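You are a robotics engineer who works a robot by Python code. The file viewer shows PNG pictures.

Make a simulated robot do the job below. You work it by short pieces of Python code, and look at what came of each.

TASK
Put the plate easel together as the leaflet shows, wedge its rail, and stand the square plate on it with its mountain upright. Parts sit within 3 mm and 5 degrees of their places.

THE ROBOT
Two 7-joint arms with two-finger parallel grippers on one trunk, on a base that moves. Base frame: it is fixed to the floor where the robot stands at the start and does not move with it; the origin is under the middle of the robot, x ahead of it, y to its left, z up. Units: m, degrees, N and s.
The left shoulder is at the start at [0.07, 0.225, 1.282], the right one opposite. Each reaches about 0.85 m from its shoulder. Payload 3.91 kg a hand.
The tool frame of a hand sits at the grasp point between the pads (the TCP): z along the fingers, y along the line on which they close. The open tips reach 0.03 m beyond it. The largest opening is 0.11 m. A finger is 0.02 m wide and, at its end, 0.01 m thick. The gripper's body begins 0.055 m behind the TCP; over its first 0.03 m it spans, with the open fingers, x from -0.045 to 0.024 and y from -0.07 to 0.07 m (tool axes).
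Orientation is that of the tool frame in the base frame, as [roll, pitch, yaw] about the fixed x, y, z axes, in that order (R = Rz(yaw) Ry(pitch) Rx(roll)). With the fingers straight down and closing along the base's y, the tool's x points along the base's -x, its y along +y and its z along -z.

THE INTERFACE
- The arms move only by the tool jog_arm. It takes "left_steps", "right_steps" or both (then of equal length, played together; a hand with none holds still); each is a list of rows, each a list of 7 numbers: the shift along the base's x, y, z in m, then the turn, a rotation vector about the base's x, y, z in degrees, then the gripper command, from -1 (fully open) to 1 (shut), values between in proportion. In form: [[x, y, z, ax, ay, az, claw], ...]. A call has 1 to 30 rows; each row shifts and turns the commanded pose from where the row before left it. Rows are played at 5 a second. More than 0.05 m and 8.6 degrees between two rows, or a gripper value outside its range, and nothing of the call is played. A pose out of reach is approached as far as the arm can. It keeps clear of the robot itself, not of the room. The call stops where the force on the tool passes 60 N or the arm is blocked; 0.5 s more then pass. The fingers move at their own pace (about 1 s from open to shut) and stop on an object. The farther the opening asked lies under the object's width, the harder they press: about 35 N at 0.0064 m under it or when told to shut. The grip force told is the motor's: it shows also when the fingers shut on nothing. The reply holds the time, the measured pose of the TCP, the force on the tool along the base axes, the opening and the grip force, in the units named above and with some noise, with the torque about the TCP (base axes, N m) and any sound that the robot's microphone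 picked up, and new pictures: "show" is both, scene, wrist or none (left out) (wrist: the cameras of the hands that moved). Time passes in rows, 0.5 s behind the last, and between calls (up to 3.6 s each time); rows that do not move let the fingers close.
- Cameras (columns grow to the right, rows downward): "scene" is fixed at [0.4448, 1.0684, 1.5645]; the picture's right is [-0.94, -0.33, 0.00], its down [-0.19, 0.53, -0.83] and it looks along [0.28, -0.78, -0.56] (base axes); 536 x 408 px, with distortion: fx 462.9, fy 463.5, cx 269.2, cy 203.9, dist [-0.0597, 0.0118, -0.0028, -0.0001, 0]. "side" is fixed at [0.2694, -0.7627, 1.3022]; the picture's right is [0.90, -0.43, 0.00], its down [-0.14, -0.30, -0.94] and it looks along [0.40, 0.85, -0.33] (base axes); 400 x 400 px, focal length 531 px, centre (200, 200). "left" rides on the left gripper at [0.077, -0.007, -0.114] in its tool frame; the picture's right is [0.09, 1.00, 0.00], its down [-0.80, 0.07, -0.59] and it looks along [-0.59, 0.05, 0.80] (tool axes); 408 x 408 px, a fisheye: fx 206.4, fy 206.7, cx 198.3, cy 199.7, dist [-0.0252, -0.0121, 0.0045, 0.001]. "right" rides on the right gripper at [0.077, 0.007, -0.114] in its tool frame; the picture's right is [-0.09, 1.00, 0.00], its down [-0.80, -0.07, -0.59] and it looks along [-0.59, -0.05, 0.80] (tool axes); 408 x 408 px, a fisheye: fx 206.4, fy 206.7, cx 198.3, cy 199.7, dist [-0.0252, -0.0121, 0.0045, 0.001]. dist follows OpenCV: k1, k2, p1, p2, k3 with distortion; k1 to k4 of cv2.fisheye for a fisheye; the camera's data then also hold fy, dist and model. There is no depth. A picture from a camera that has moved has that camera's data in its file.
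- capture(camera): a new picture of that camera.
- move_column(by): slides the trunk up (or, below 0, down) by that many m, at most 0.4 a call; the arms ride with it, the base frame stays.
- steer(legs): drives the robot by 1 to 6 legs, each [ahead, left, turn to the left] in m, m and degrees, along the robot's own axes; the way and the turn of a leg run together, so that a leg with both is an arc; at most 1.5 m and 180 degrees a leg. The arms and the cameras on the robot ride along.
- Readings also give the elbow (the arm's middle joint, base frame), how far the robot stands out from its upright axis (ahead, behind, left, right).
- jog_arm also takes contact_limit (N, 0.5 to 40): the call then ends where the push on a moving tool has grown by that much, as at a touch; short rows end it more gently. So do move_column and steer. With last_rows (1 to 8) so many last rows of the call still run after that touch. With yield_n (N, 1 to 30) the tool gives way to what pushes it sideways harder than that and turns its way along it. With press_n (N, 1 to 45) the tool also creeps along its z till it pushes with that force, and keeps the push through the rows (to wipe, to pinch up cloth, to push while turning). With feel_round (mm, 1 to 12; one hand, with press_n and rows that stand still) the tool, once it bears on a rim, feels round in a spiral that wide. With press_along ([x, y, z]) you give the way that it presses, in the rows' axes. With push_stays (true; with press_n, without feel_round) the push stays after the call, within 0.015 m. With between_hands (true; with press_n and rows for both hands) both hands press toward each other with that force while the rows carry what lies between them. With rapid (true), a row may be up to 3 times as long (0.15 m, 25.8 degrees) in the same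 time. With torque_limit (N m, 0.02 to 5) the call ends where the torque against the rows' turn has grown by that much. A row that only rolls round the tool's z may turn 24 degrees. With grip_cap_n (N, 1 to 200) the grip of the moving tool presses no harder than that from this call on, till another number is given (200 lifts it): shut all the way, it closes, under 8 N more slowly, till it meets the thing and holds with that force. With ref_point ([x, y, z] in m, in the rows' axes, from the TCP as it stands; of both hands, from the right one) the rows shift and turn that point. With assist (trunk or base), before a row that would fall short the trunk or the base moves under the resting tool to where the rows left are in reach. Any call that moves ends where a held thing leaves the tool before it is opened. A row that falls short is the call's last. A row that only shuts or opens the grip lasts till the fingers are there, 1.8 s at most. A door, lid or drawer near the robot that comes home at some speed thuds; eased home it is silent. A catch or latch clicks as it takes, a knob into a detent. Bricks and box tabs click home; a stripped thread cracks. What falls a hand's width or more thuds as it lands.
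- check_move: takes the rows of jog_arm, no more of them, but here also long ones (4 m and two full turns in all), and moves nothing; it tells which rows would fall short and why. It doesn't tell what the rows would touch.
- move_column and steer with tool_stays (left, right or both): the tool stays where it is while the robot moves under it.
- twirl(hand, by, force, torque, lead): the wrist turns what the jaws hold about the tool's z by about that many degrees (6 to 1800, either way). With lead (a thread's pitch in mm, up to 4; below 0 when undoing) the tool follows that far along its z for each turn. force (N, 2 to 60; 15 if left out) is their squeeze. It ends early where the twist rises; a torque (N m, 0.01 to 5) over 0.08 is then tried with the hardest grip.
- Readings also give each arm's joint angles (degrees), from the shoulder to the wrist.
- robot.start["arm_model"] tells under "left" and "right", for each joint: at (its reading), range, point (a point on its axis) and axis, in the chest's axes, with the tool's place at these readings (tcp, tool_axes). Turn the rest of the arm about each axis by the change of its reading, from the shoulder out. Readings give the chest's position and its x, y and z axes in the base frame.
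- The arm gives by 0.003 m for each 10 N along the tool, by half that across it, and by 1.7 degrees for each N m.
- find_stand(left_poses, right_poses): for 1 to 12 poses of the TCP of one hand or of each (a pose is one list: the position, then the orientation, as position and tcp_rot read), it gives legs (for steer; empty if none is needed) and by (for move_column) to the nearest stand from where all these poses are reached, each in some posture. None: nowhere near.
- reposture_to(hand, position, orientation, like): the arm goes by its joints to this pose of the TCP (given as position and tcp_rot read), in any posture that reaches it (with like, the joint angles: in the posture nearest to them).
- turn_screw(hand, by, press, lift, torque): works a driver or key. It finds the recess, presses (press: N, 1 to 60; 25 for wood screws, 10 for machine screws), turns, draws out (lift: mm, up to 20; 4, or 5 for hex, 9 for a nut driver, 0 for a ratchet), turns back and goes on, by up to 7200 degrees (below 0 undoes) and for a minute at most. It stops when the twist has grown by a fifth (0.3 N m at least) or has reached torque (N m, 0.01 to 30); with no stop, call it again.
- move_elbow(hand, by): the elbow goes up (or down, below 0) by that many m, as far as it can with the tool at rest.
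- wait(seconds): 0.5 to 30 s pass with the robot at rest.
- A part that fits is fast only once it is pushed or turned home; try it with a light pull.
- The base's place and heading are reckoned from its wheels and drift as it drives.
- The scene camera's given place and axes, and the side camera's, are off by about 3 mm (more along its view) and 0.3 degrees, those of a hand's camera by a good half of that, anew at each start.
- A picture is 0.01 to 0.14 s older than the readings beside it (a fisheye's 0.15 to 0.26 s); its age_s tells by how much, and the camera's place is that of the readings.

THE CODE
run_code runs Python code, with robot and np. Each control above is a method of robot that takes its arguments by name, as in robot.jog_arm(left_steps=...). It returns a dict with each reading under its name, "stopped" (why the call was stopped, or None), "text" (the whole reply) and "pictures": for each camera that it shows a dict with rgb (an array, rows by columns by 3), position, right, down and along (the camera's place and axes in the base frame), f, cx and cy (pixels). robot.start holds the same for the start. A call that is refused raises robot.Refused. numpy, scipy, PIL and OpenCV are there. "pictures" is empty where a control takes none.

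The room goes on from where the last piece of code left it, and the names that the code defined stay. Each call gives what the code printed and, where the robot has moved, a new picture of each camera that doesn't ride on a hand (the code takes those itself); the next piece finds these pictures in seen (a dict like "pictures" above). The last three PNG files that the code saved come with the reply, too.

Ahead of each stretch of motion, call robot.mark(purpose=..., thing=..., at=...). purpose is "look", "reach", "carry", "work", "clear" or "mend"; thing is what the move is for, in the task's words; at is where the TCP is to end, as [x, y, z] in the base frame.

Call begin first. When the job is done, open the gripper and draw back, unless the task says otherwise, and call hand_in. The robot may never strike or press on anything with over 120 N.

Request:
begin()

```text
The code runs in /workdir/runs/start0.
t: 0.0
left_position: [0.3013, 0.0632, 1.2151]
left_tcp_rot: [179.9, -0.1, -179.9]
left_contact_force: [-0.8, 0.5, 0.4]
left_torque: [-0.01, -0.01, -0.02]
left_finger_gap: 0.1103
left_finger_force: 0.1
left_joint angles: [134.8, 30.0, -89.3, 128.0, -82.7, 44.5, -168.8]
left_elbow: [0.2611, 0.3593, 1.473]
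right_position: [0.3941, -0.2076, 1.1955]
right_tcp_rot: [179.9, 0.1, -179.9]
right_contact_force: [1.0, -0.4, 0.1]
right_torque: [0.01, -0.01, -0.02]
right_finger_gap: 0.1098
right_finger_force: 0.1
right_joint angles: [-20.4, 140.1, 43.0, 122.7, -69.1, 43.5, 159.2]
right_elbow: [0.1641, -0.4065, 1.5048]
trunk travel left (down, up): [-0.777, 0.163]
robot x, y, heading: [0.0001, 0.0041, 0.1]
stands out: [0.443, 0.265, 0.417, 0.486]
chest position: [0.0024, -0.0003, 1.2823]
chest axes: [[1.0, 0.0, -0.0031], [0.0, 1.0, 0.0005], [0.0031, -0.0005, 1.0]]
at 0 s; pictures: scene, side
```

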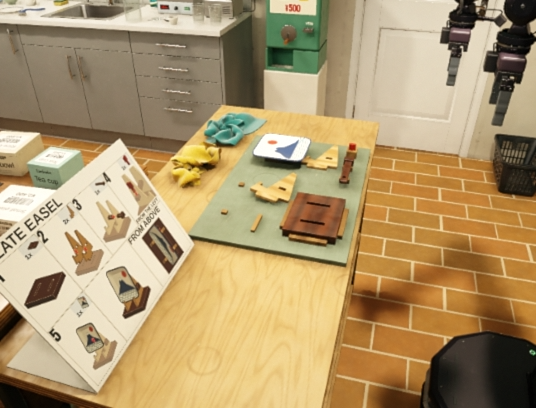

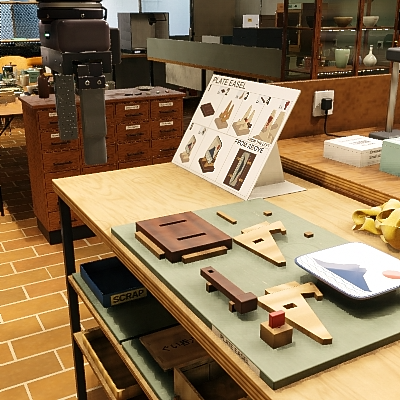

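```python
from PIL import Image
import cv2, json
print(robot.start.keys())
P=robot.start['pictures']
for k,v in P.items(): print(k,{a:b for a,b in v.items() if a!='rgb'})
def save(img,name,s=1,box=None):
    im=Image.fromarray(np.asarray(img,dtype=np.uint8))
    if box: im=im.crop(box)
    im=im.resize((int(im.width*s),int(im.height*s)),Image.LANCZOS); im.save(name)
L=robot.capture(camera='left'); R=robot.capture(camera='right')
print(L['text'])
save(L['pictures']['left']['rgb'],'l.png',2.5)
save(R['pictures']['right']['rgb'],'r.png',2.5)
save(P['side']['rgb'],'s.png',3)
print(robot.start['arm_model'])
```

```text
dict_keys(['stopped', 'text', 't', 'left_position', 'left_tcp_rot', 'left_contact_force', 'left_torque', 'left_finger_gap', 'left_finger_force', 'left_joint angles', 'left_elbow', 'right_position', 'right_tcp_rot', 'right_contact_force', 'right_torque', 'right_finger_gap', 'right_finger_force', 'right_joint angles', 'right_elbow', 'trunk travel left (down, up)', 'robot x, y, heading', 'stands out', 'chest position', 'chest axes', 'pictures', 'arm_model'])
scene {'position': array([0.4448, 1.0684, 1.5645]), 'right': array([-0.9427, -0.3337,  0.    ]), 'down': array([-0.1879,  0.5308, -0.8264]), 'along': array([ 0.2757, -0.779 , -0.5631]), 'f': 462.9, 'cx': 269.2, 'cy': 203.9, 'fy': 463.5, 'dist': array([-0.0597,  0.0118, -0.0028, -0.0001,  0.    ]), 'model': 'radial', 'age_s': 0.062}
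right {'position': array([ 0.316 , -0.1989,  1.3105]), 'right': array([8.650e-02, 9.962e-01, 3.000e-04]), 'down': array([ 0.8016, -0.0698,  0.5937]), 'along': array([ 0.5914, -0.0511, -0.8047]), 'f': 206.4, 'cx': 198.3, 'cy': 199.7, 'fy': 206.7, 'dist': array([-0.0252, -0.0121,  0.0045,  0.001 ]), 'model': 'fisheye', 'age_s': 0.177}
left {'position': array([0.2248, 0.055 , 1.3306]), 'right': array([-0.0893,  0.996 ,  0.0033]), 'down': array([0.8022, 0.07  , 0.593 ]), 'along': array([ 0.5903,  0.0557, -0.8052]), 'f': 206.4, 'cx': 198.3, 'cy': 199.7, 'fy': 206.7, 'dist': array([-0.0252, -0.0121,  0.0045,  0.001 ]), 'model': 'fisheye', 'age_s': 0.219}
side {'position': array([ 0.2694, -0.7627,  1.3022]), 'right': array([ 0.9035, -0.4286,  0.    ]), 'down': array([-0.1406, -0.2965, -0.9446]), 'along': array([ 0.4048,  0.8535, -0.3281]), 'f': 531.3, 'cx': 200.0, 'cy': 200.0, 'age_s': 0.092}
taken
{'left': {'at': [134.77, 30.04, -89.33, 128.03, -82.74, 44.55, -168.85], 'range': [[-66.0, 170.0], [-23.0, 147.0], [-147.0, 147.0], [2.0, 144.0], [-84.0, 84.0], [-115.0, 115.0], [-172.0, 172.0]], 'point': [[0.066, 0.1557, 0.0003], [0.066, 0.2257, 0.0003], [0.1211, 0.2708, 0.0553], [0.2567, 0.3587, 0.1909], [0.2408, 0.0737, 0.179], [0.2926, 0.0635, 0.1258], [0.2929, 0.0635, 0.0708]], 'axis': [[0.0, -1.0, 0.0005], [-0.7065, 0.0004, 0.7078], [-0.6127, -0.501, -0.6113], [0.7105, -0.0104, -0.7036], [-0.6958, 0.1385, -0.7047], [0.1937, 0.9811, 0.0015], [-0.0048, -0.0006, 1.0]], 'slides': [False, False, False, False, False, False, False], 'tcp': [0.2936, 0.0636, -0.0642], 'tool_axes': [[-1.0, 0.0003, -0.0048], [0.0003, 1.0, 0.0006], [0.0048, 0.0006, -1.0]]}, 'right': {'at': [-20.37, 140.14, 42.97, 122.67, -69.1, 43.45, 159.25], 'range': [[-66.0, 170.0], [-23.0, 147.0], [-147.0, 147.0], [2.0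, 144.0], [-84.0, 84.0], [-115.0, 115.0], [-172.0, 172.0]], 'point': [[0.066, -0.1543, 0.0005], [0.066, -0.2243, 0.0005], [0.0898, -0.282, 0.0654], [0.1622, -0.406, 0.2199], [0.3359, -0.1871, 0.1606], [0.3844, -0.2054, 0.1064], [0.3847, -0.2054, 0.0514]], 'axis': [[0.0, -1.0, 0.0005], [-0.9386, 0.0002, 0.3451], [0.2649, -0.6405, 0.7208], [-0.4779, 0.5621, 0.675], [0.6751, -0.2567, 0.6917], [0.3545, 0.935, 0.001], [0.0054, -0.001, -1.0]], 'slides': [False, False, False, False, False, False, False], 'tcp': [0.3855, -0.2056, -0.0836], 'tool_axes': [[-1.0, 0.0002, -0.0054], [0.0002, 1.0, -0.001], [0.0054, -0.001, -1.0]]}}
at 0 s; pictures: l.png, r.png, s.png
```

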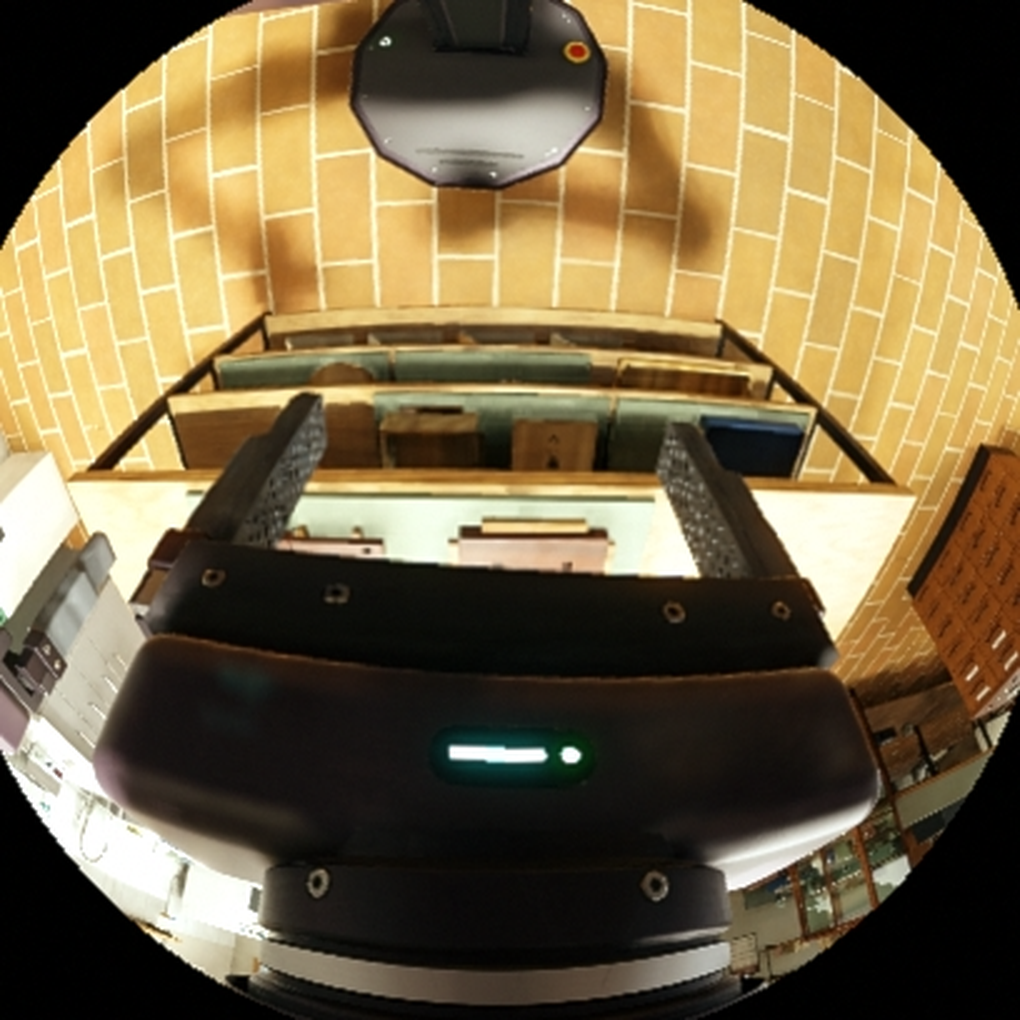

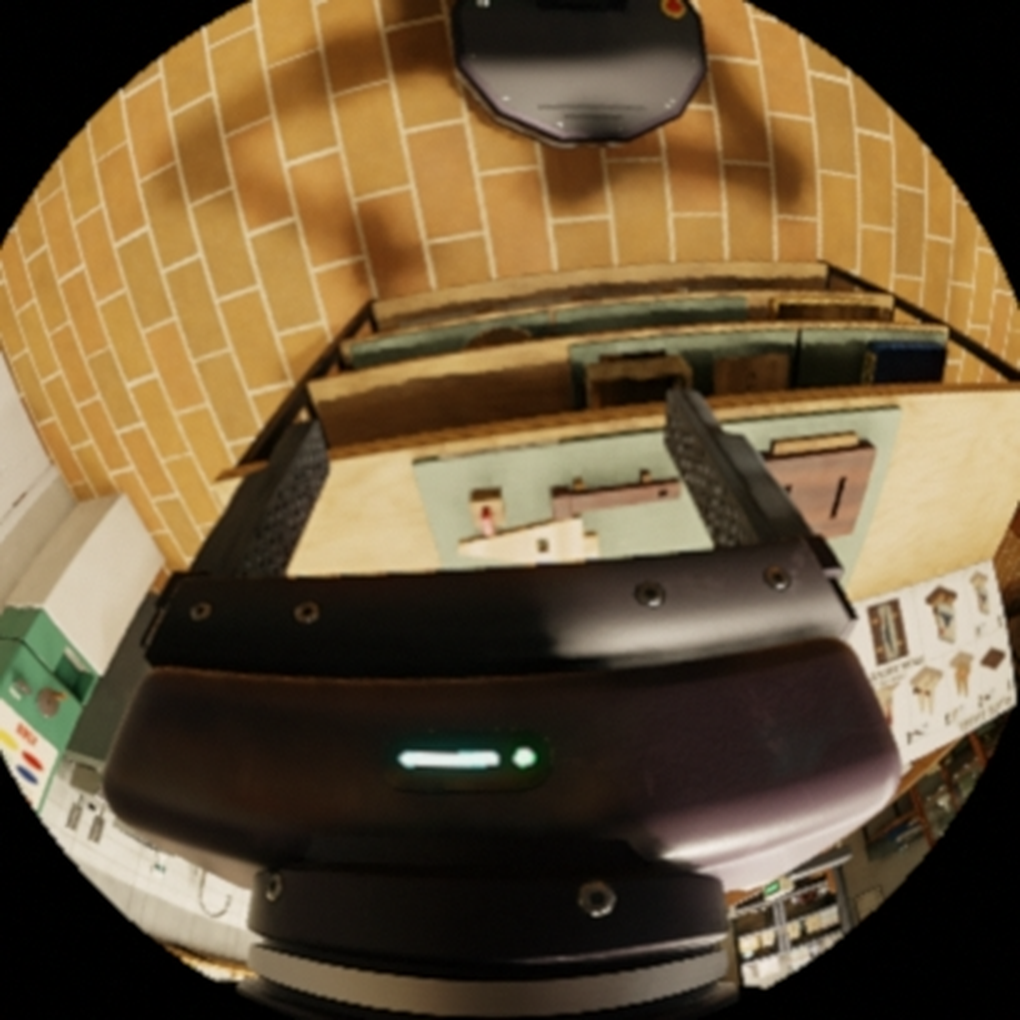

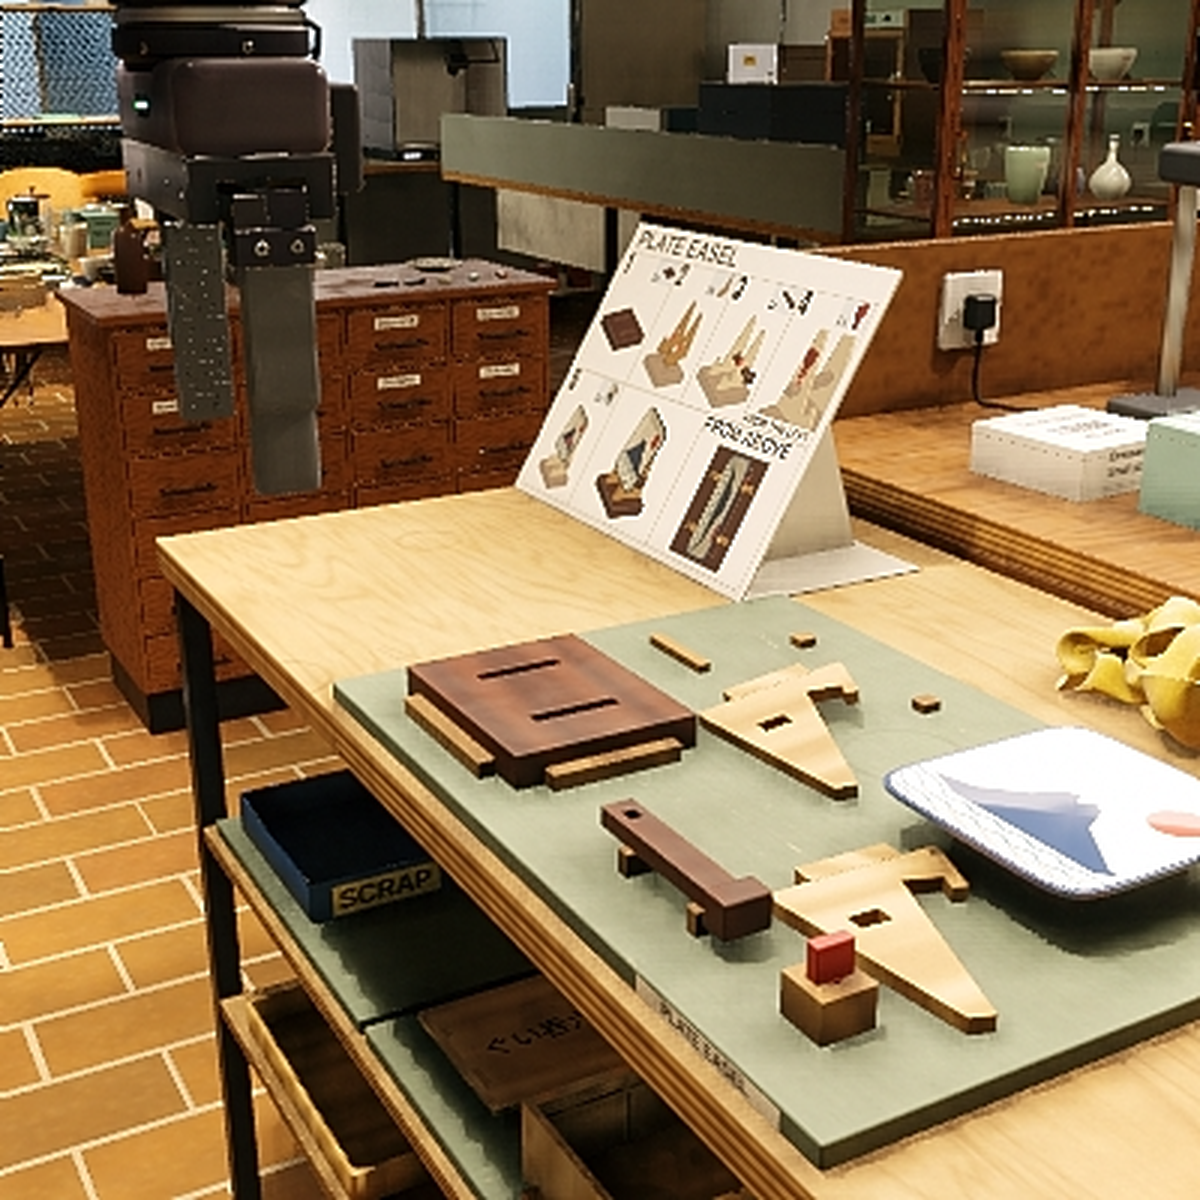

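```python
def avg(cam,n=8):
    ims=[]
    for i in range(n):
        r=robot.capture(camera=cam); p=r['pictures'][cam]; ims.append(p['rgb'].astype(float))
    p=dict(p); p['rgb']=np.mean(ims,0).round().astype(np.uint8); p['std']=np.std(ims,0).mean(); return p
SC=avg('scene'); SD=avg('side'); print(SC['std'],SD['std'])
def rect(img,q,W,H):
    M=cv2.getPerspectiveTransform(np.float32(q),np.float32([[0,0],[W,0],[W,H],[0,H]]))
    return cv2.warpPerspective(img,M,(W,H),flags=cv2.INTER_CUBIC)
save(SC['rgb'],'a.png',5,(0,130,210,400))
save(rect(SD['rgb'],[[213,74],[301,89],[246,200],[171,161]],1400,1000),'b.png')
save(SC['rgb'],'c.png',6,(180,120,380,280))
print(robot.capture(camera='side')['text'])
```

```text
0.723752642132921 0.6943101205170945
taken
at 0 s; pictures: a.png, b.png, c.png
```

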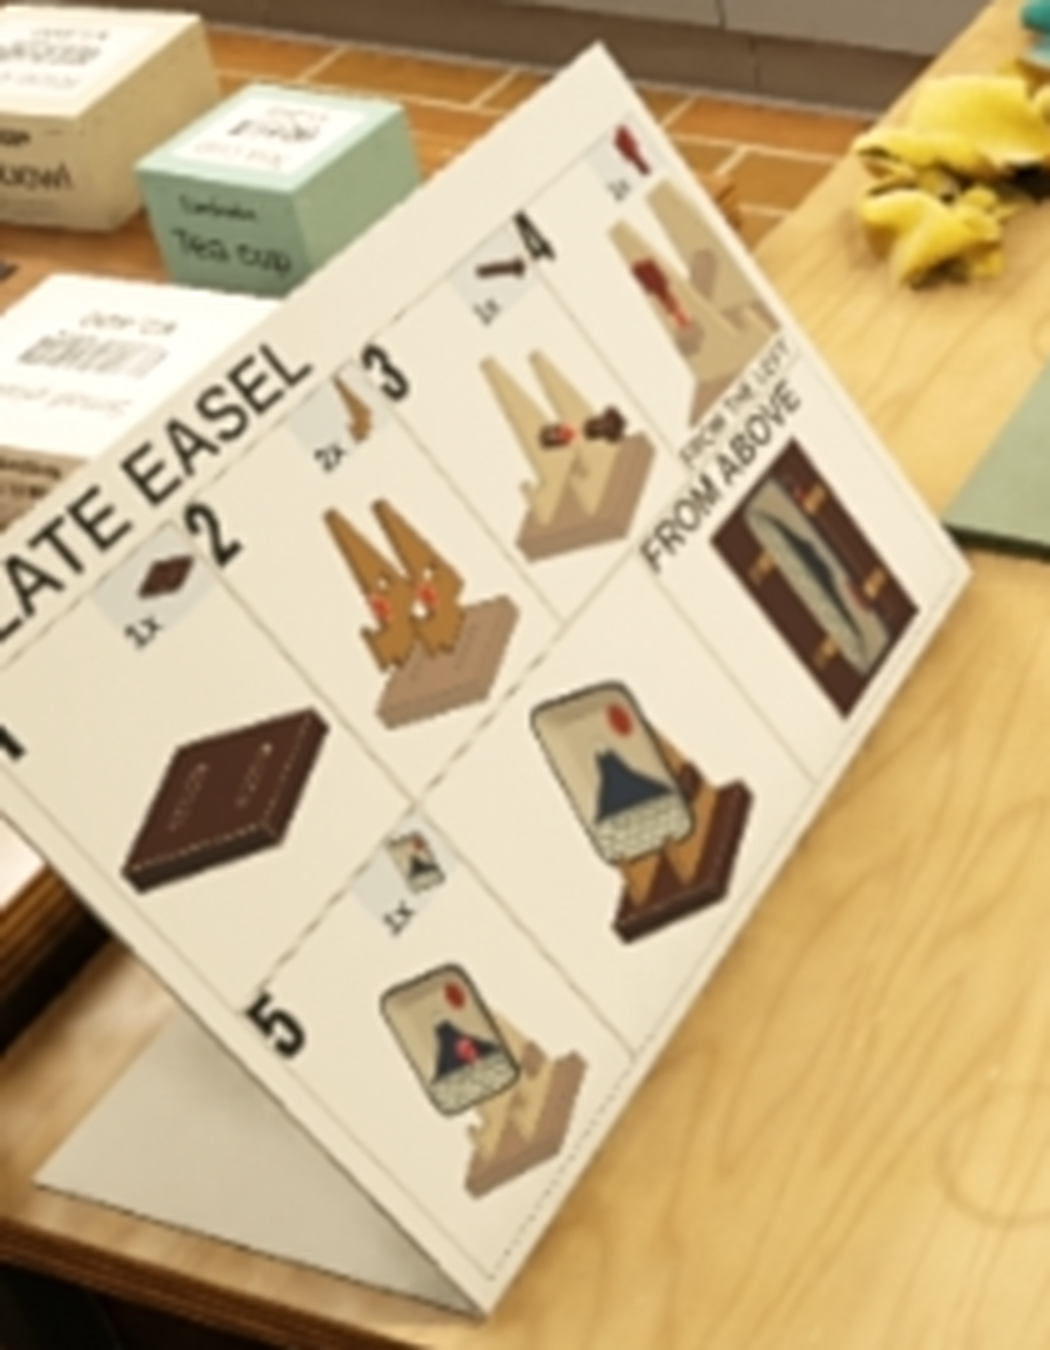

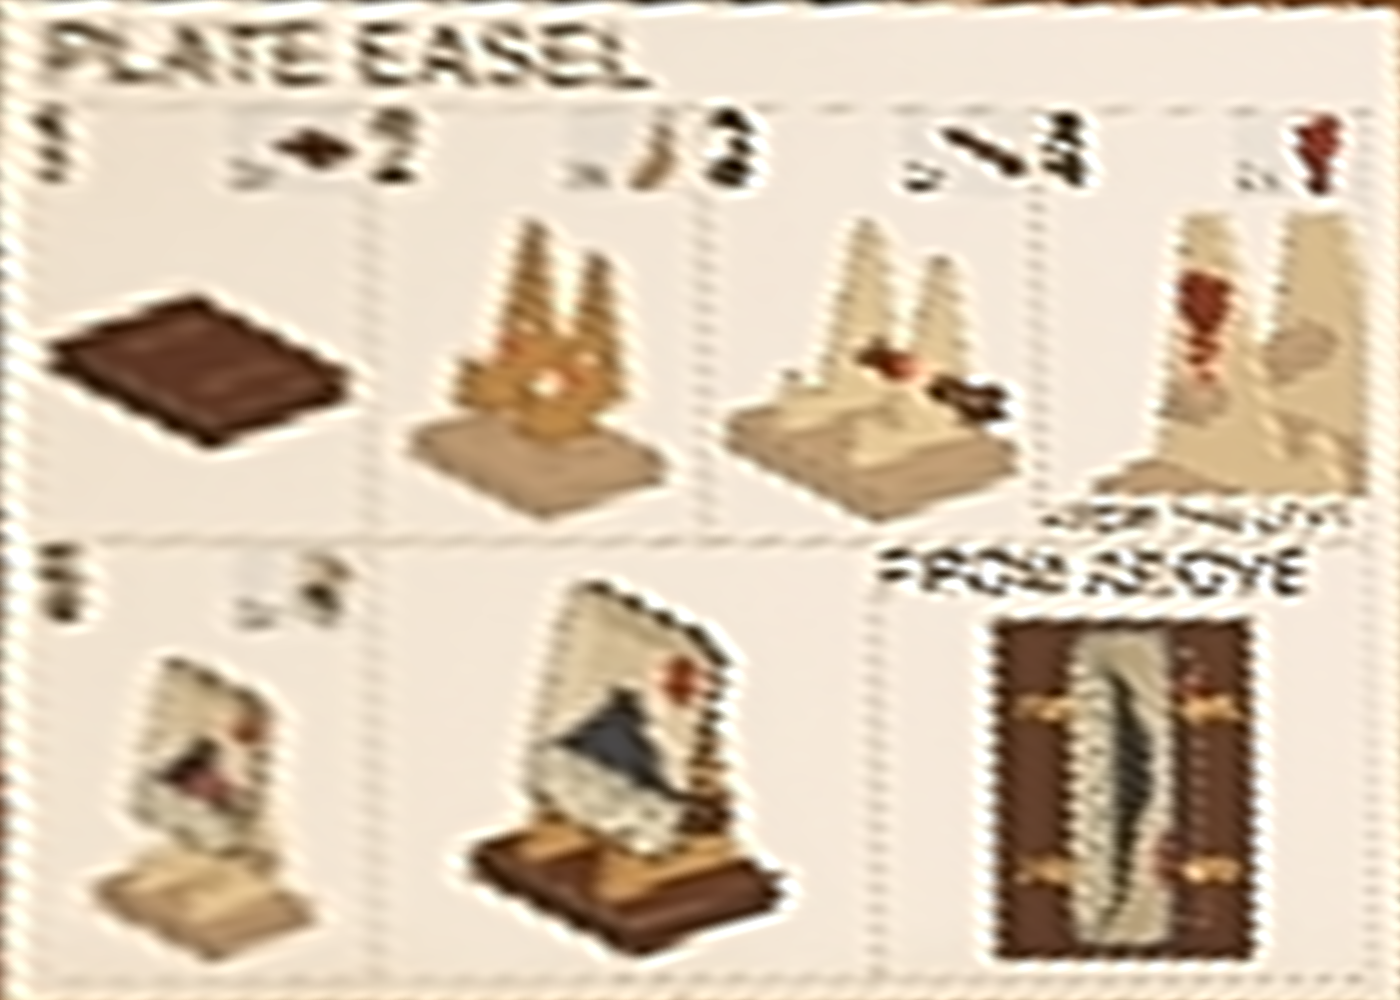

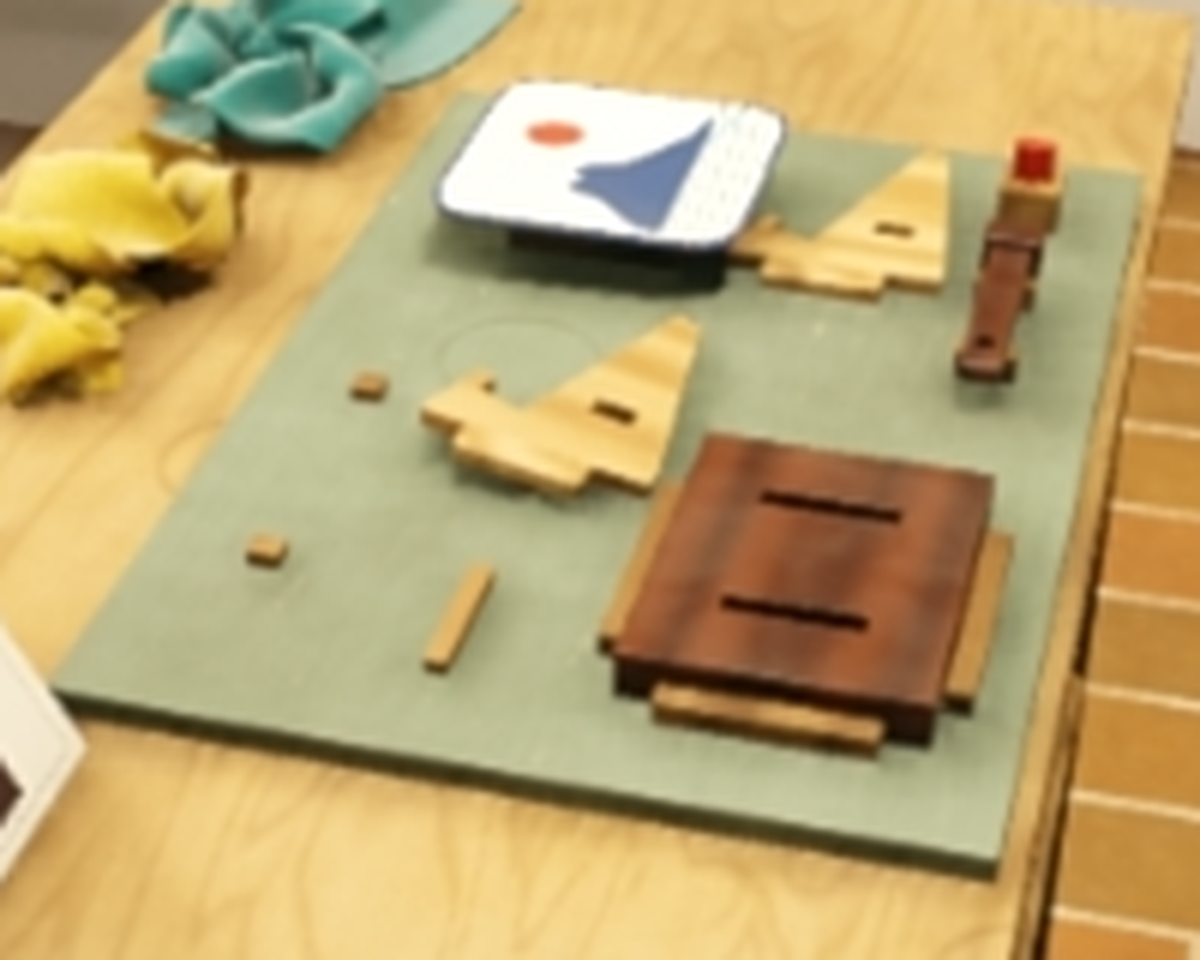

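```python
from scipy.spatial.transform import Rotation as Rot
def camR(c):
    M=np.array([c['right'],c['down'],c['along']],float)
    U,_,Vt=np.linalg.svd(M); return U@Vt
def proj(c,X):
    X=np.asarray(X,float); sh=X.shape[:-1]; X=X.reshape(-1,3)
    q=(X-np.array(c['position']))@camR(c).T
    fy=c.get('fy',c['f']); m=c.get('model')
    if m=='fisheye':
        r=np.hypot(q[:,0],q[:,1])+1e-12; th=np.arctan2(r,q[:,2]); k=c['dist']
        td=th*(1+k[0]*th**2+k[1]*th**4+k[2]*th**6+k[3]*th**8)
        x=q[:,0]/r*td; y=q[:,1]/r*td
    else:
        x=q[:,0]/q[:,2]; y=q[:,1]/q[:,2]
        if m=='radial':
            k1,k2,p1,p2,k3=c['dist']; r2=x*x+y*y; d=1+k1*r2+k2*r2**2+k3*r2**3
            x,y=x*d+2*p1*x*y+p2*(r2+2*x*x), y*d+p1*(r2+2*y*y)+2*p2*x*y
    return np.stack([c['f']*x+c['cx'],fy*y+c['cy']],-1).reshape(sh+(2,))
def ray(c,uv):
    K=np.array([[c['f'],0,c['cx']],[0,c.get('fy',c['f']),c['cy']],[0,0,1]])
    x=(uv[0]-K[0,2])/K[0,0]; y=(uv[1]-K[1,2])/K[1,1]; m=c.get('model')
    if m=='fisheye':
        td=np.hypot(x,y)+1e-12; th=td; k=c['dist']
        for i in range(30): th=td/(1+k[0]*th**2+k[1]*th**4+k[2]*th**6+k[3]*th**8)
        d=np.array([x/td*np.sin(th),y/td*np.sin(th),np.cos(th)])
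    elif m=='radial':
        p=cv2.undistortPoints(np.array([[uv]],float),K,np.array(c['dist']))[0,0]; d=np.array([p[0],p[1],1])
    else: d=np.array([x,y,1])
    d=camR(c).T@d; return np.array(c['position'],float),d/np.linalg.norm(d)
def onz(c,uv,z):
    o,d=ray(c,uv); return o+d*(z-o[2])/d[2]
def onplane(c,uv,p,n):
    o,d=ray(c,uv); return o+d*((np.array(p)-o)@n)/(d@n)
def tri(*obs):
    A=np.zeros((3,3));b=np.zeros(3)
    for c,uv in obs:
        o,d=ray(c,uv); M=np.eye(3)-np.outer(d,d); A+=M; b+=M@o
    X=np.linalg.solve(A,b); return X,[np.round(proj(c,X)-uv,2) for c,uv in obs]
np.set_printoptions(precision=4,suppress=True,linewidth=160)
from PIL import ImageDraw
def zoom(c,box,s,name,grid=10,pts=None,polys=None):
    img=c['rgb'] if isinstance(c,dict) else c
    im=Image.fromarray(img).crop(box); im=im.resize((im.width*s,im.height*s),Image.BICUBIC)
    d=ImageDraw.Draw(im)
    T=lambda p:((p[0]-box[0]+.5)*s,(p[1]-box[1]+.5)*s)
    if grid:
        for u in range(-(-box[0]//grid)*grid,box[2],grid):
            x=T((u,0))[0]; d.line([x,0,x,8],fill=(255,0,255)); d.text((x+2,8),str(u),fill=(255,0,255))
        for v in range(-(-box[1]//grid)*grid,box[3],grid):
            y=T((0,v))[1]; d.line([0,y,8,y],fill=(255,0,255)); d.text((10,y-5),str(v),fill=(255,0,255))
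        for u in range(-(-box[0]//grid)*grid,box[2],grid):
            for v in range(-(-box[1]//grid)*grid,box[3],grid):
                x,y=T((u,v)); d.ellipse([x-1,y-1,x+1,y+1],fill=(255,0,255))
    if pts is not None:
        for p in proj(c,pts):
            x,y=T(p); d.line([x-5,y,x+5,y],fill=(0,255,255)); d.line([x,y-5,x,y+5],fill=(0,255,255))
    for pl in (polys or []):
        pl=np.array(pl); pl=np.vstack([pl,pl[:1]]); dense=np.vstack([np.linspace(a,b,8) for a,b in zip(pl[:-1],pl[1:])])
        d.line([T(p) for p in proj(c,dense)],fill=(0,255,255),width=1)
    im.save(name)
zoom(SC,(235,130,365,255),10,'a.png')
zoom(SD,(125,200,305,300),8,'b.png')
zoom(SD,(190,235,400,360),7,'c.png')
```

```text
at 0 s; pictures: a.png, b.png, c.png
```

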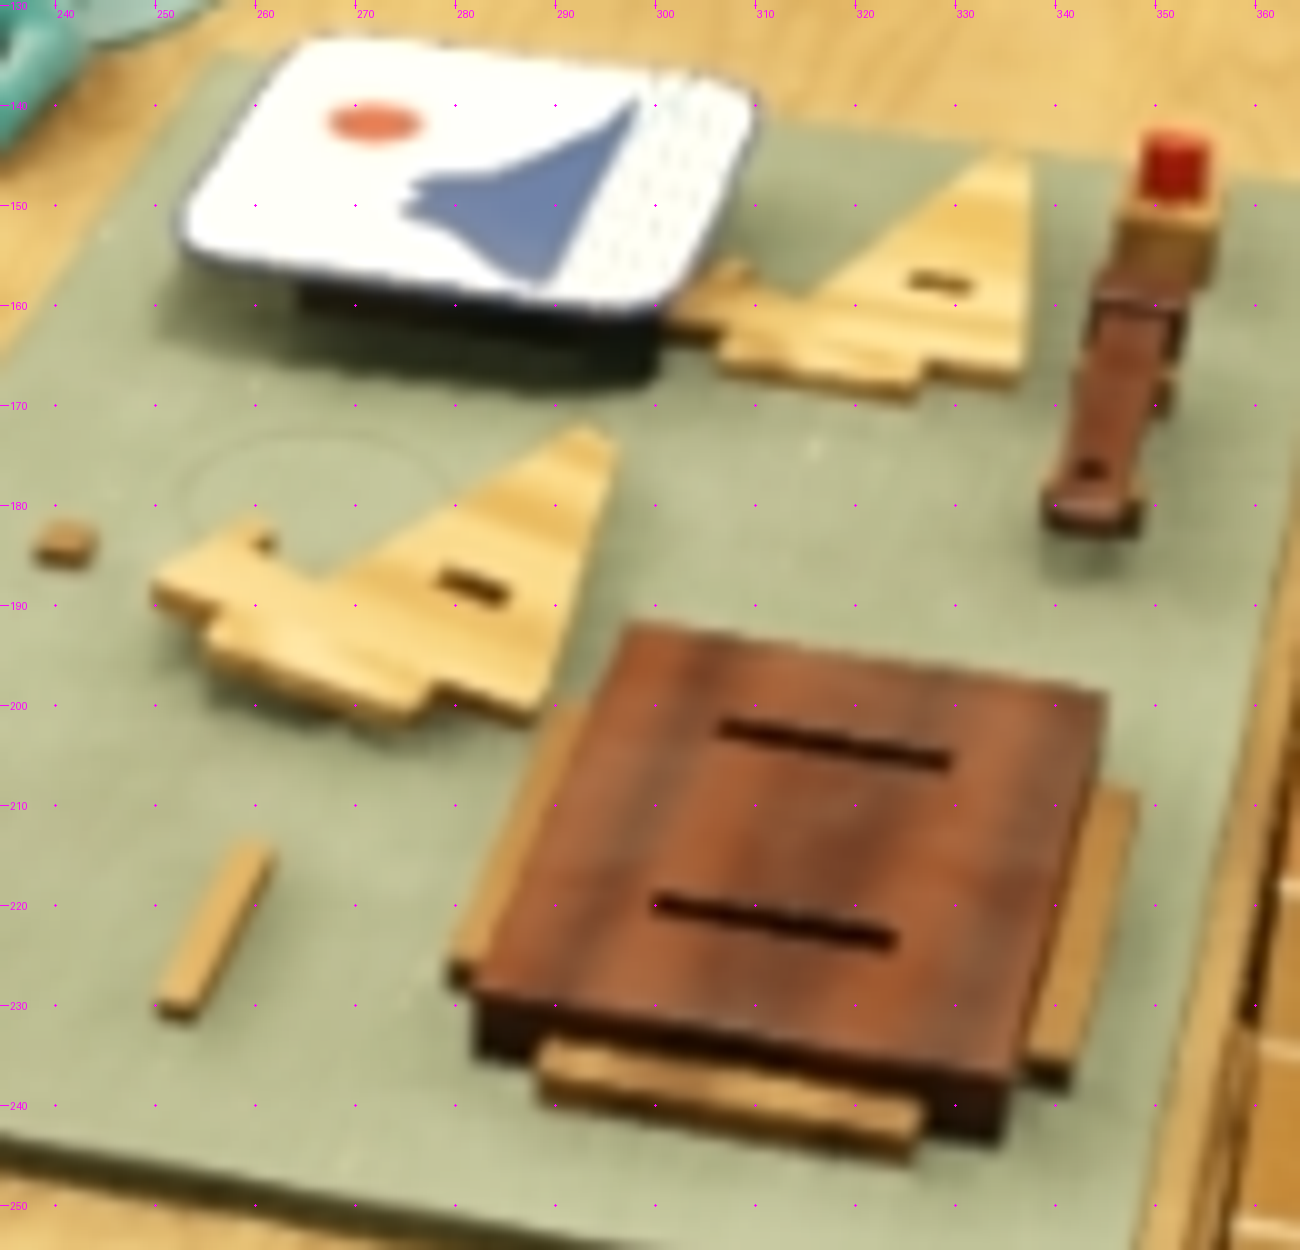

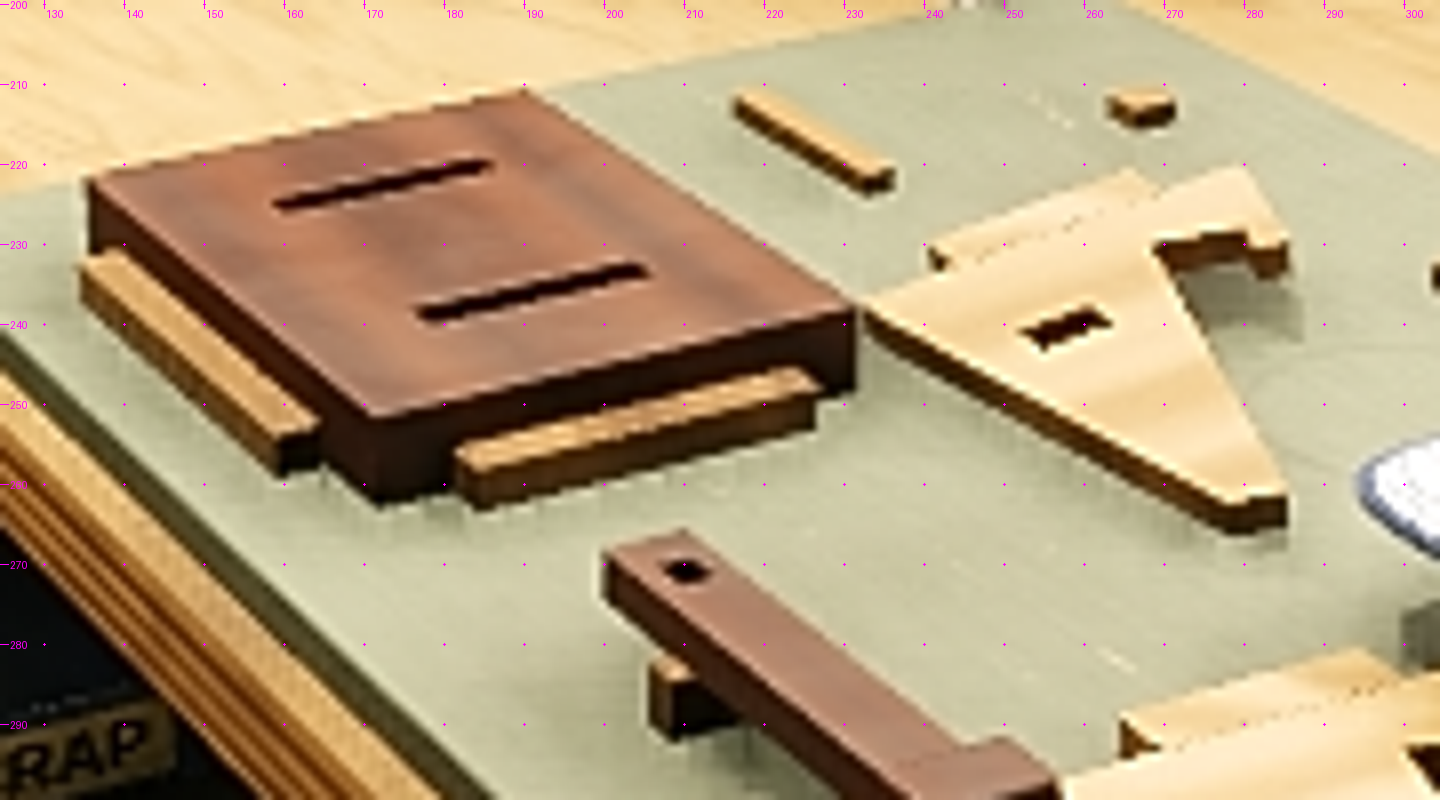

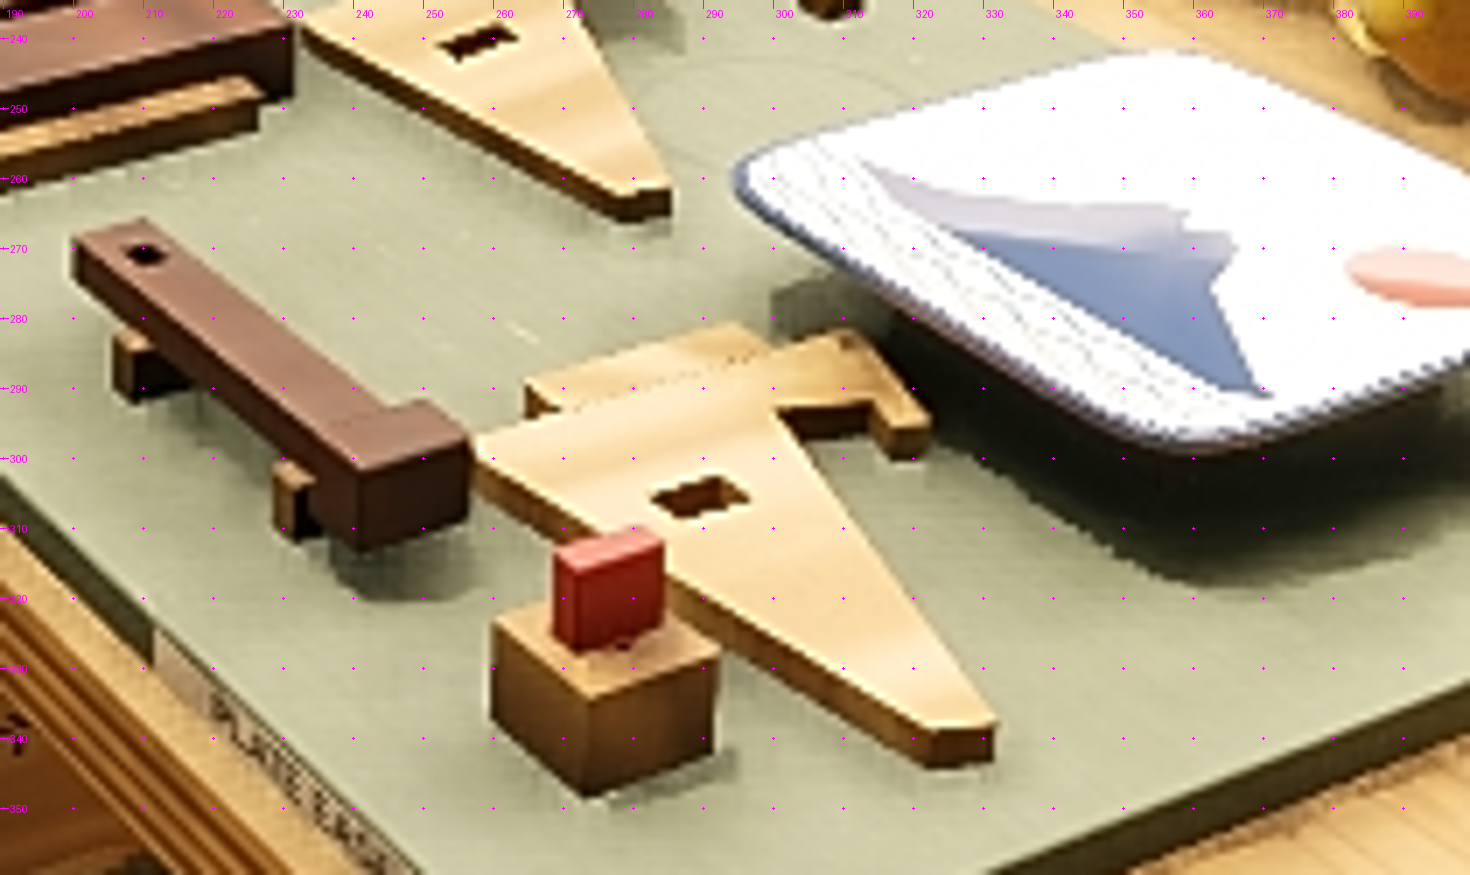

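```python
pairs={
'b+x-y':((297.3,191.5),(231.5,238)),'b-x-y':((345.3,198.7),(171,251.8)),'b-x+y':((335.3,237),(135.3,222)),'b+x+y':((281.8,228.3),(190,210.3)),
's1+x':((306.3,202.2),(205.5,233)),'s1-x':((329.7,205.7),(176.8,239)),'s2+x':((299.7,219.6),(186,219.7)),'s2-x':((324.3,223.5),(159,225.3)),
'c1hole':((281.8,188.2),(257.7,240.4)),'c1heel':((288,200.3),(231.8,237.6)),'c1toe':((249.7,187.7),(279.5,220.3)),'c1tab+':((255,193),(266,220.5)),'c1tab-':((274.8,200.5),(240.7,230.3)),'c1tip':((293.3,171.8),(285.2,261.3)),'c1tipb':((296.3,173.7),(277.7,262.4)),
'c2hole':((328.5,157.7),(289.5,305.5)),'c2heel':((336.7,166.3),(256.5,297.8)),'c2tab-':((326,168.2),(264.6,289)),'c2tab+':((306.3,165.3),(294.5,280.3)),'c2tip':((333.8,143.8),(332,337.8)),'c2tipb':((337.5,145),(321.8,338.7)),
'railhole':((343.5,176.3),(210.3,270.8)),'railtip-':((348.3,179.8),(199.8,268.3)),'railtip+':((339,179),(210,265.7)),
'wedgetop':((352,143.3),(276.4,313)),
'sun':((272,141.7),(393.5,274)),
'blk1':((241,183),(308.8,233.3)),'blk2':((224,210.5),(267.3,211.6)),
'mount-y':((298.3,139),(371.5,291.3)),
}
for k,(a,b) in pairs.items():
    X,e=tri((SC,a),(SD,b)); print(k,X,e)
def ortho(c,z,x0,x1,y0,y1,res=0.0005):
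    # picture: up=+x, left=+y
    xs=np.arange(x1,x0,-res); ys=np.arange(y1,y0,-res)
    G=np.stack(np.broadcast_arrays(xs[:,None],ys[None,:],z),-1)
    uv=proj(c,G).astype(np.float32)
    return cv2.remap(c['rgb'],uv[...,0],uv[...,1],cv2.INTER_CUBIC)
save(rect(SC['rgb'],[[-62,262],[119.5,137.5],[193.8,244],[96.5,392.5]],1400,1000),'a.png')
```

```text
b+x-y [0.7241 0.0609 0.8967] [array([-0.86, -0.87]), array([-1.35,  1.03])]
b-x-y [0.5955 0.0534 0.8967] [array([-0.92, -0.68]), array([-1.43,  0.8 ])]
b-x+y [0.5845 0.2205 0.8971] [array([-1.1 , -0.74]), array([-1.34,  0.65])]
b+x+y [0.7127 0.2304 0.8983] [array([-1.22, -1.14]), array([-1.5 ,  1.04])]
s1+x [0.6881 0.1026 0.8974] [array([-1.15, -1.06]), array([-1.69,  1.17])]
s1-x [0.6265 0.0999 0.8978] [array([-0.99, -0.78]), array([-1.44,  0.86])]
s2+x [0.6822 0.1829 0.8984] [array([-1.15, -1.02]), array([-1.5,  1. ])]
s2-x [0.621  0.1792 0.8983] [array([-1.03, -0.78]), array([-1.33,  0.75])]
c1hole [0.7731 0.0453 0.8881] [array([-0.95, -1.06]), array([-1.54,  1.29])]
c1heel [0.7408 0.0899 0.8831] [array([-0.9 , -0.92]), array([-1.36,  1.04])]
c1toe [0.8505 0.0889 0.9006] [array([-1.13, -1.44]), array([-1.75,  1.65])]
c1tab+ [0.8287 0.1057 0.8982] [array([-1.11, -1.35]), array([-1.66,  1.51])]
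c1tab- [0.7714 0.1078 0.8868] [array([-0.81, -0.87]), array([-1.19,  0.97])]
c1tip [ 0.7703 -0.053   0.8867] [array([-0.93, -1.07]), array([-1.76,  1.5 ])]
c1tipb [ 0.7589 -0.0473  0.8849] [array([-0.77, -0.87]), array([-1.45,  1.21])]
c2hole [ 0.6948 -0.1772  0.8825] [array([-0.84, -0.87]), array([-1.93,  1.5 ])]
c2heel [ 0.6606 -0.1352  0.882 ] [array([-1.18, -1.11]), array([-2.51,  1.79])]
c2tab- [ 0.6882 -0.1151  0.881 ] [array([-1.12, -1.11]), array([-2.32,  1.73])]
c2tab+ [ 0.7482 -0.1123  0.8815] [array([-1.11, -1.26]), array([-2.32,  1.93])]
c2tip [ 0.6995 -0.2736  0.8826] [array([-0.59, -0.64]), array([-1.6,  1.3])]
c2tipb [ 0.686  -0.269   0.8825] [array([-0.54, -0.57]), array([-1.44,  1.14])]
railhole [ 0.6228 -0.0516  0.9003] [array([-0.83, -0.69]), array([-1.53,  0.99])]
railtip- [ 0.608  -0.0382  0.9009] [array([-1.4 , -1.12]), array([-2.52,  1.55])]
railtip+ [ 0.6314 -0.0335  0.8999] [array([-0.77, -0.65]), array([-1.38,  0.9 ])]
wedgetop [ 0.6349 -0.2314  0.9153] [array([-0.64, -0.62]), array([-1.62,  1.2 ])]
sun [ 0.885  -0.1931  0.8997] [array([-0.93, -1.44]), array([-2.34,  2.42])]
blk1 [0.8941 0.0453 0.8806] [array([-0.93, -1.25]), array([-1.55,  1.52])]
blk2 [0.8836 0.1864 0.8819] [array([-1.11, -1.39]), array([-1.49,  1.4 ])]
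mount-y [ 0.8073 -0.2277  0.9047] [array([-0.77, -1.07]), array([-2.02,  1.94])]
at 0 s; pictures: a.png
```

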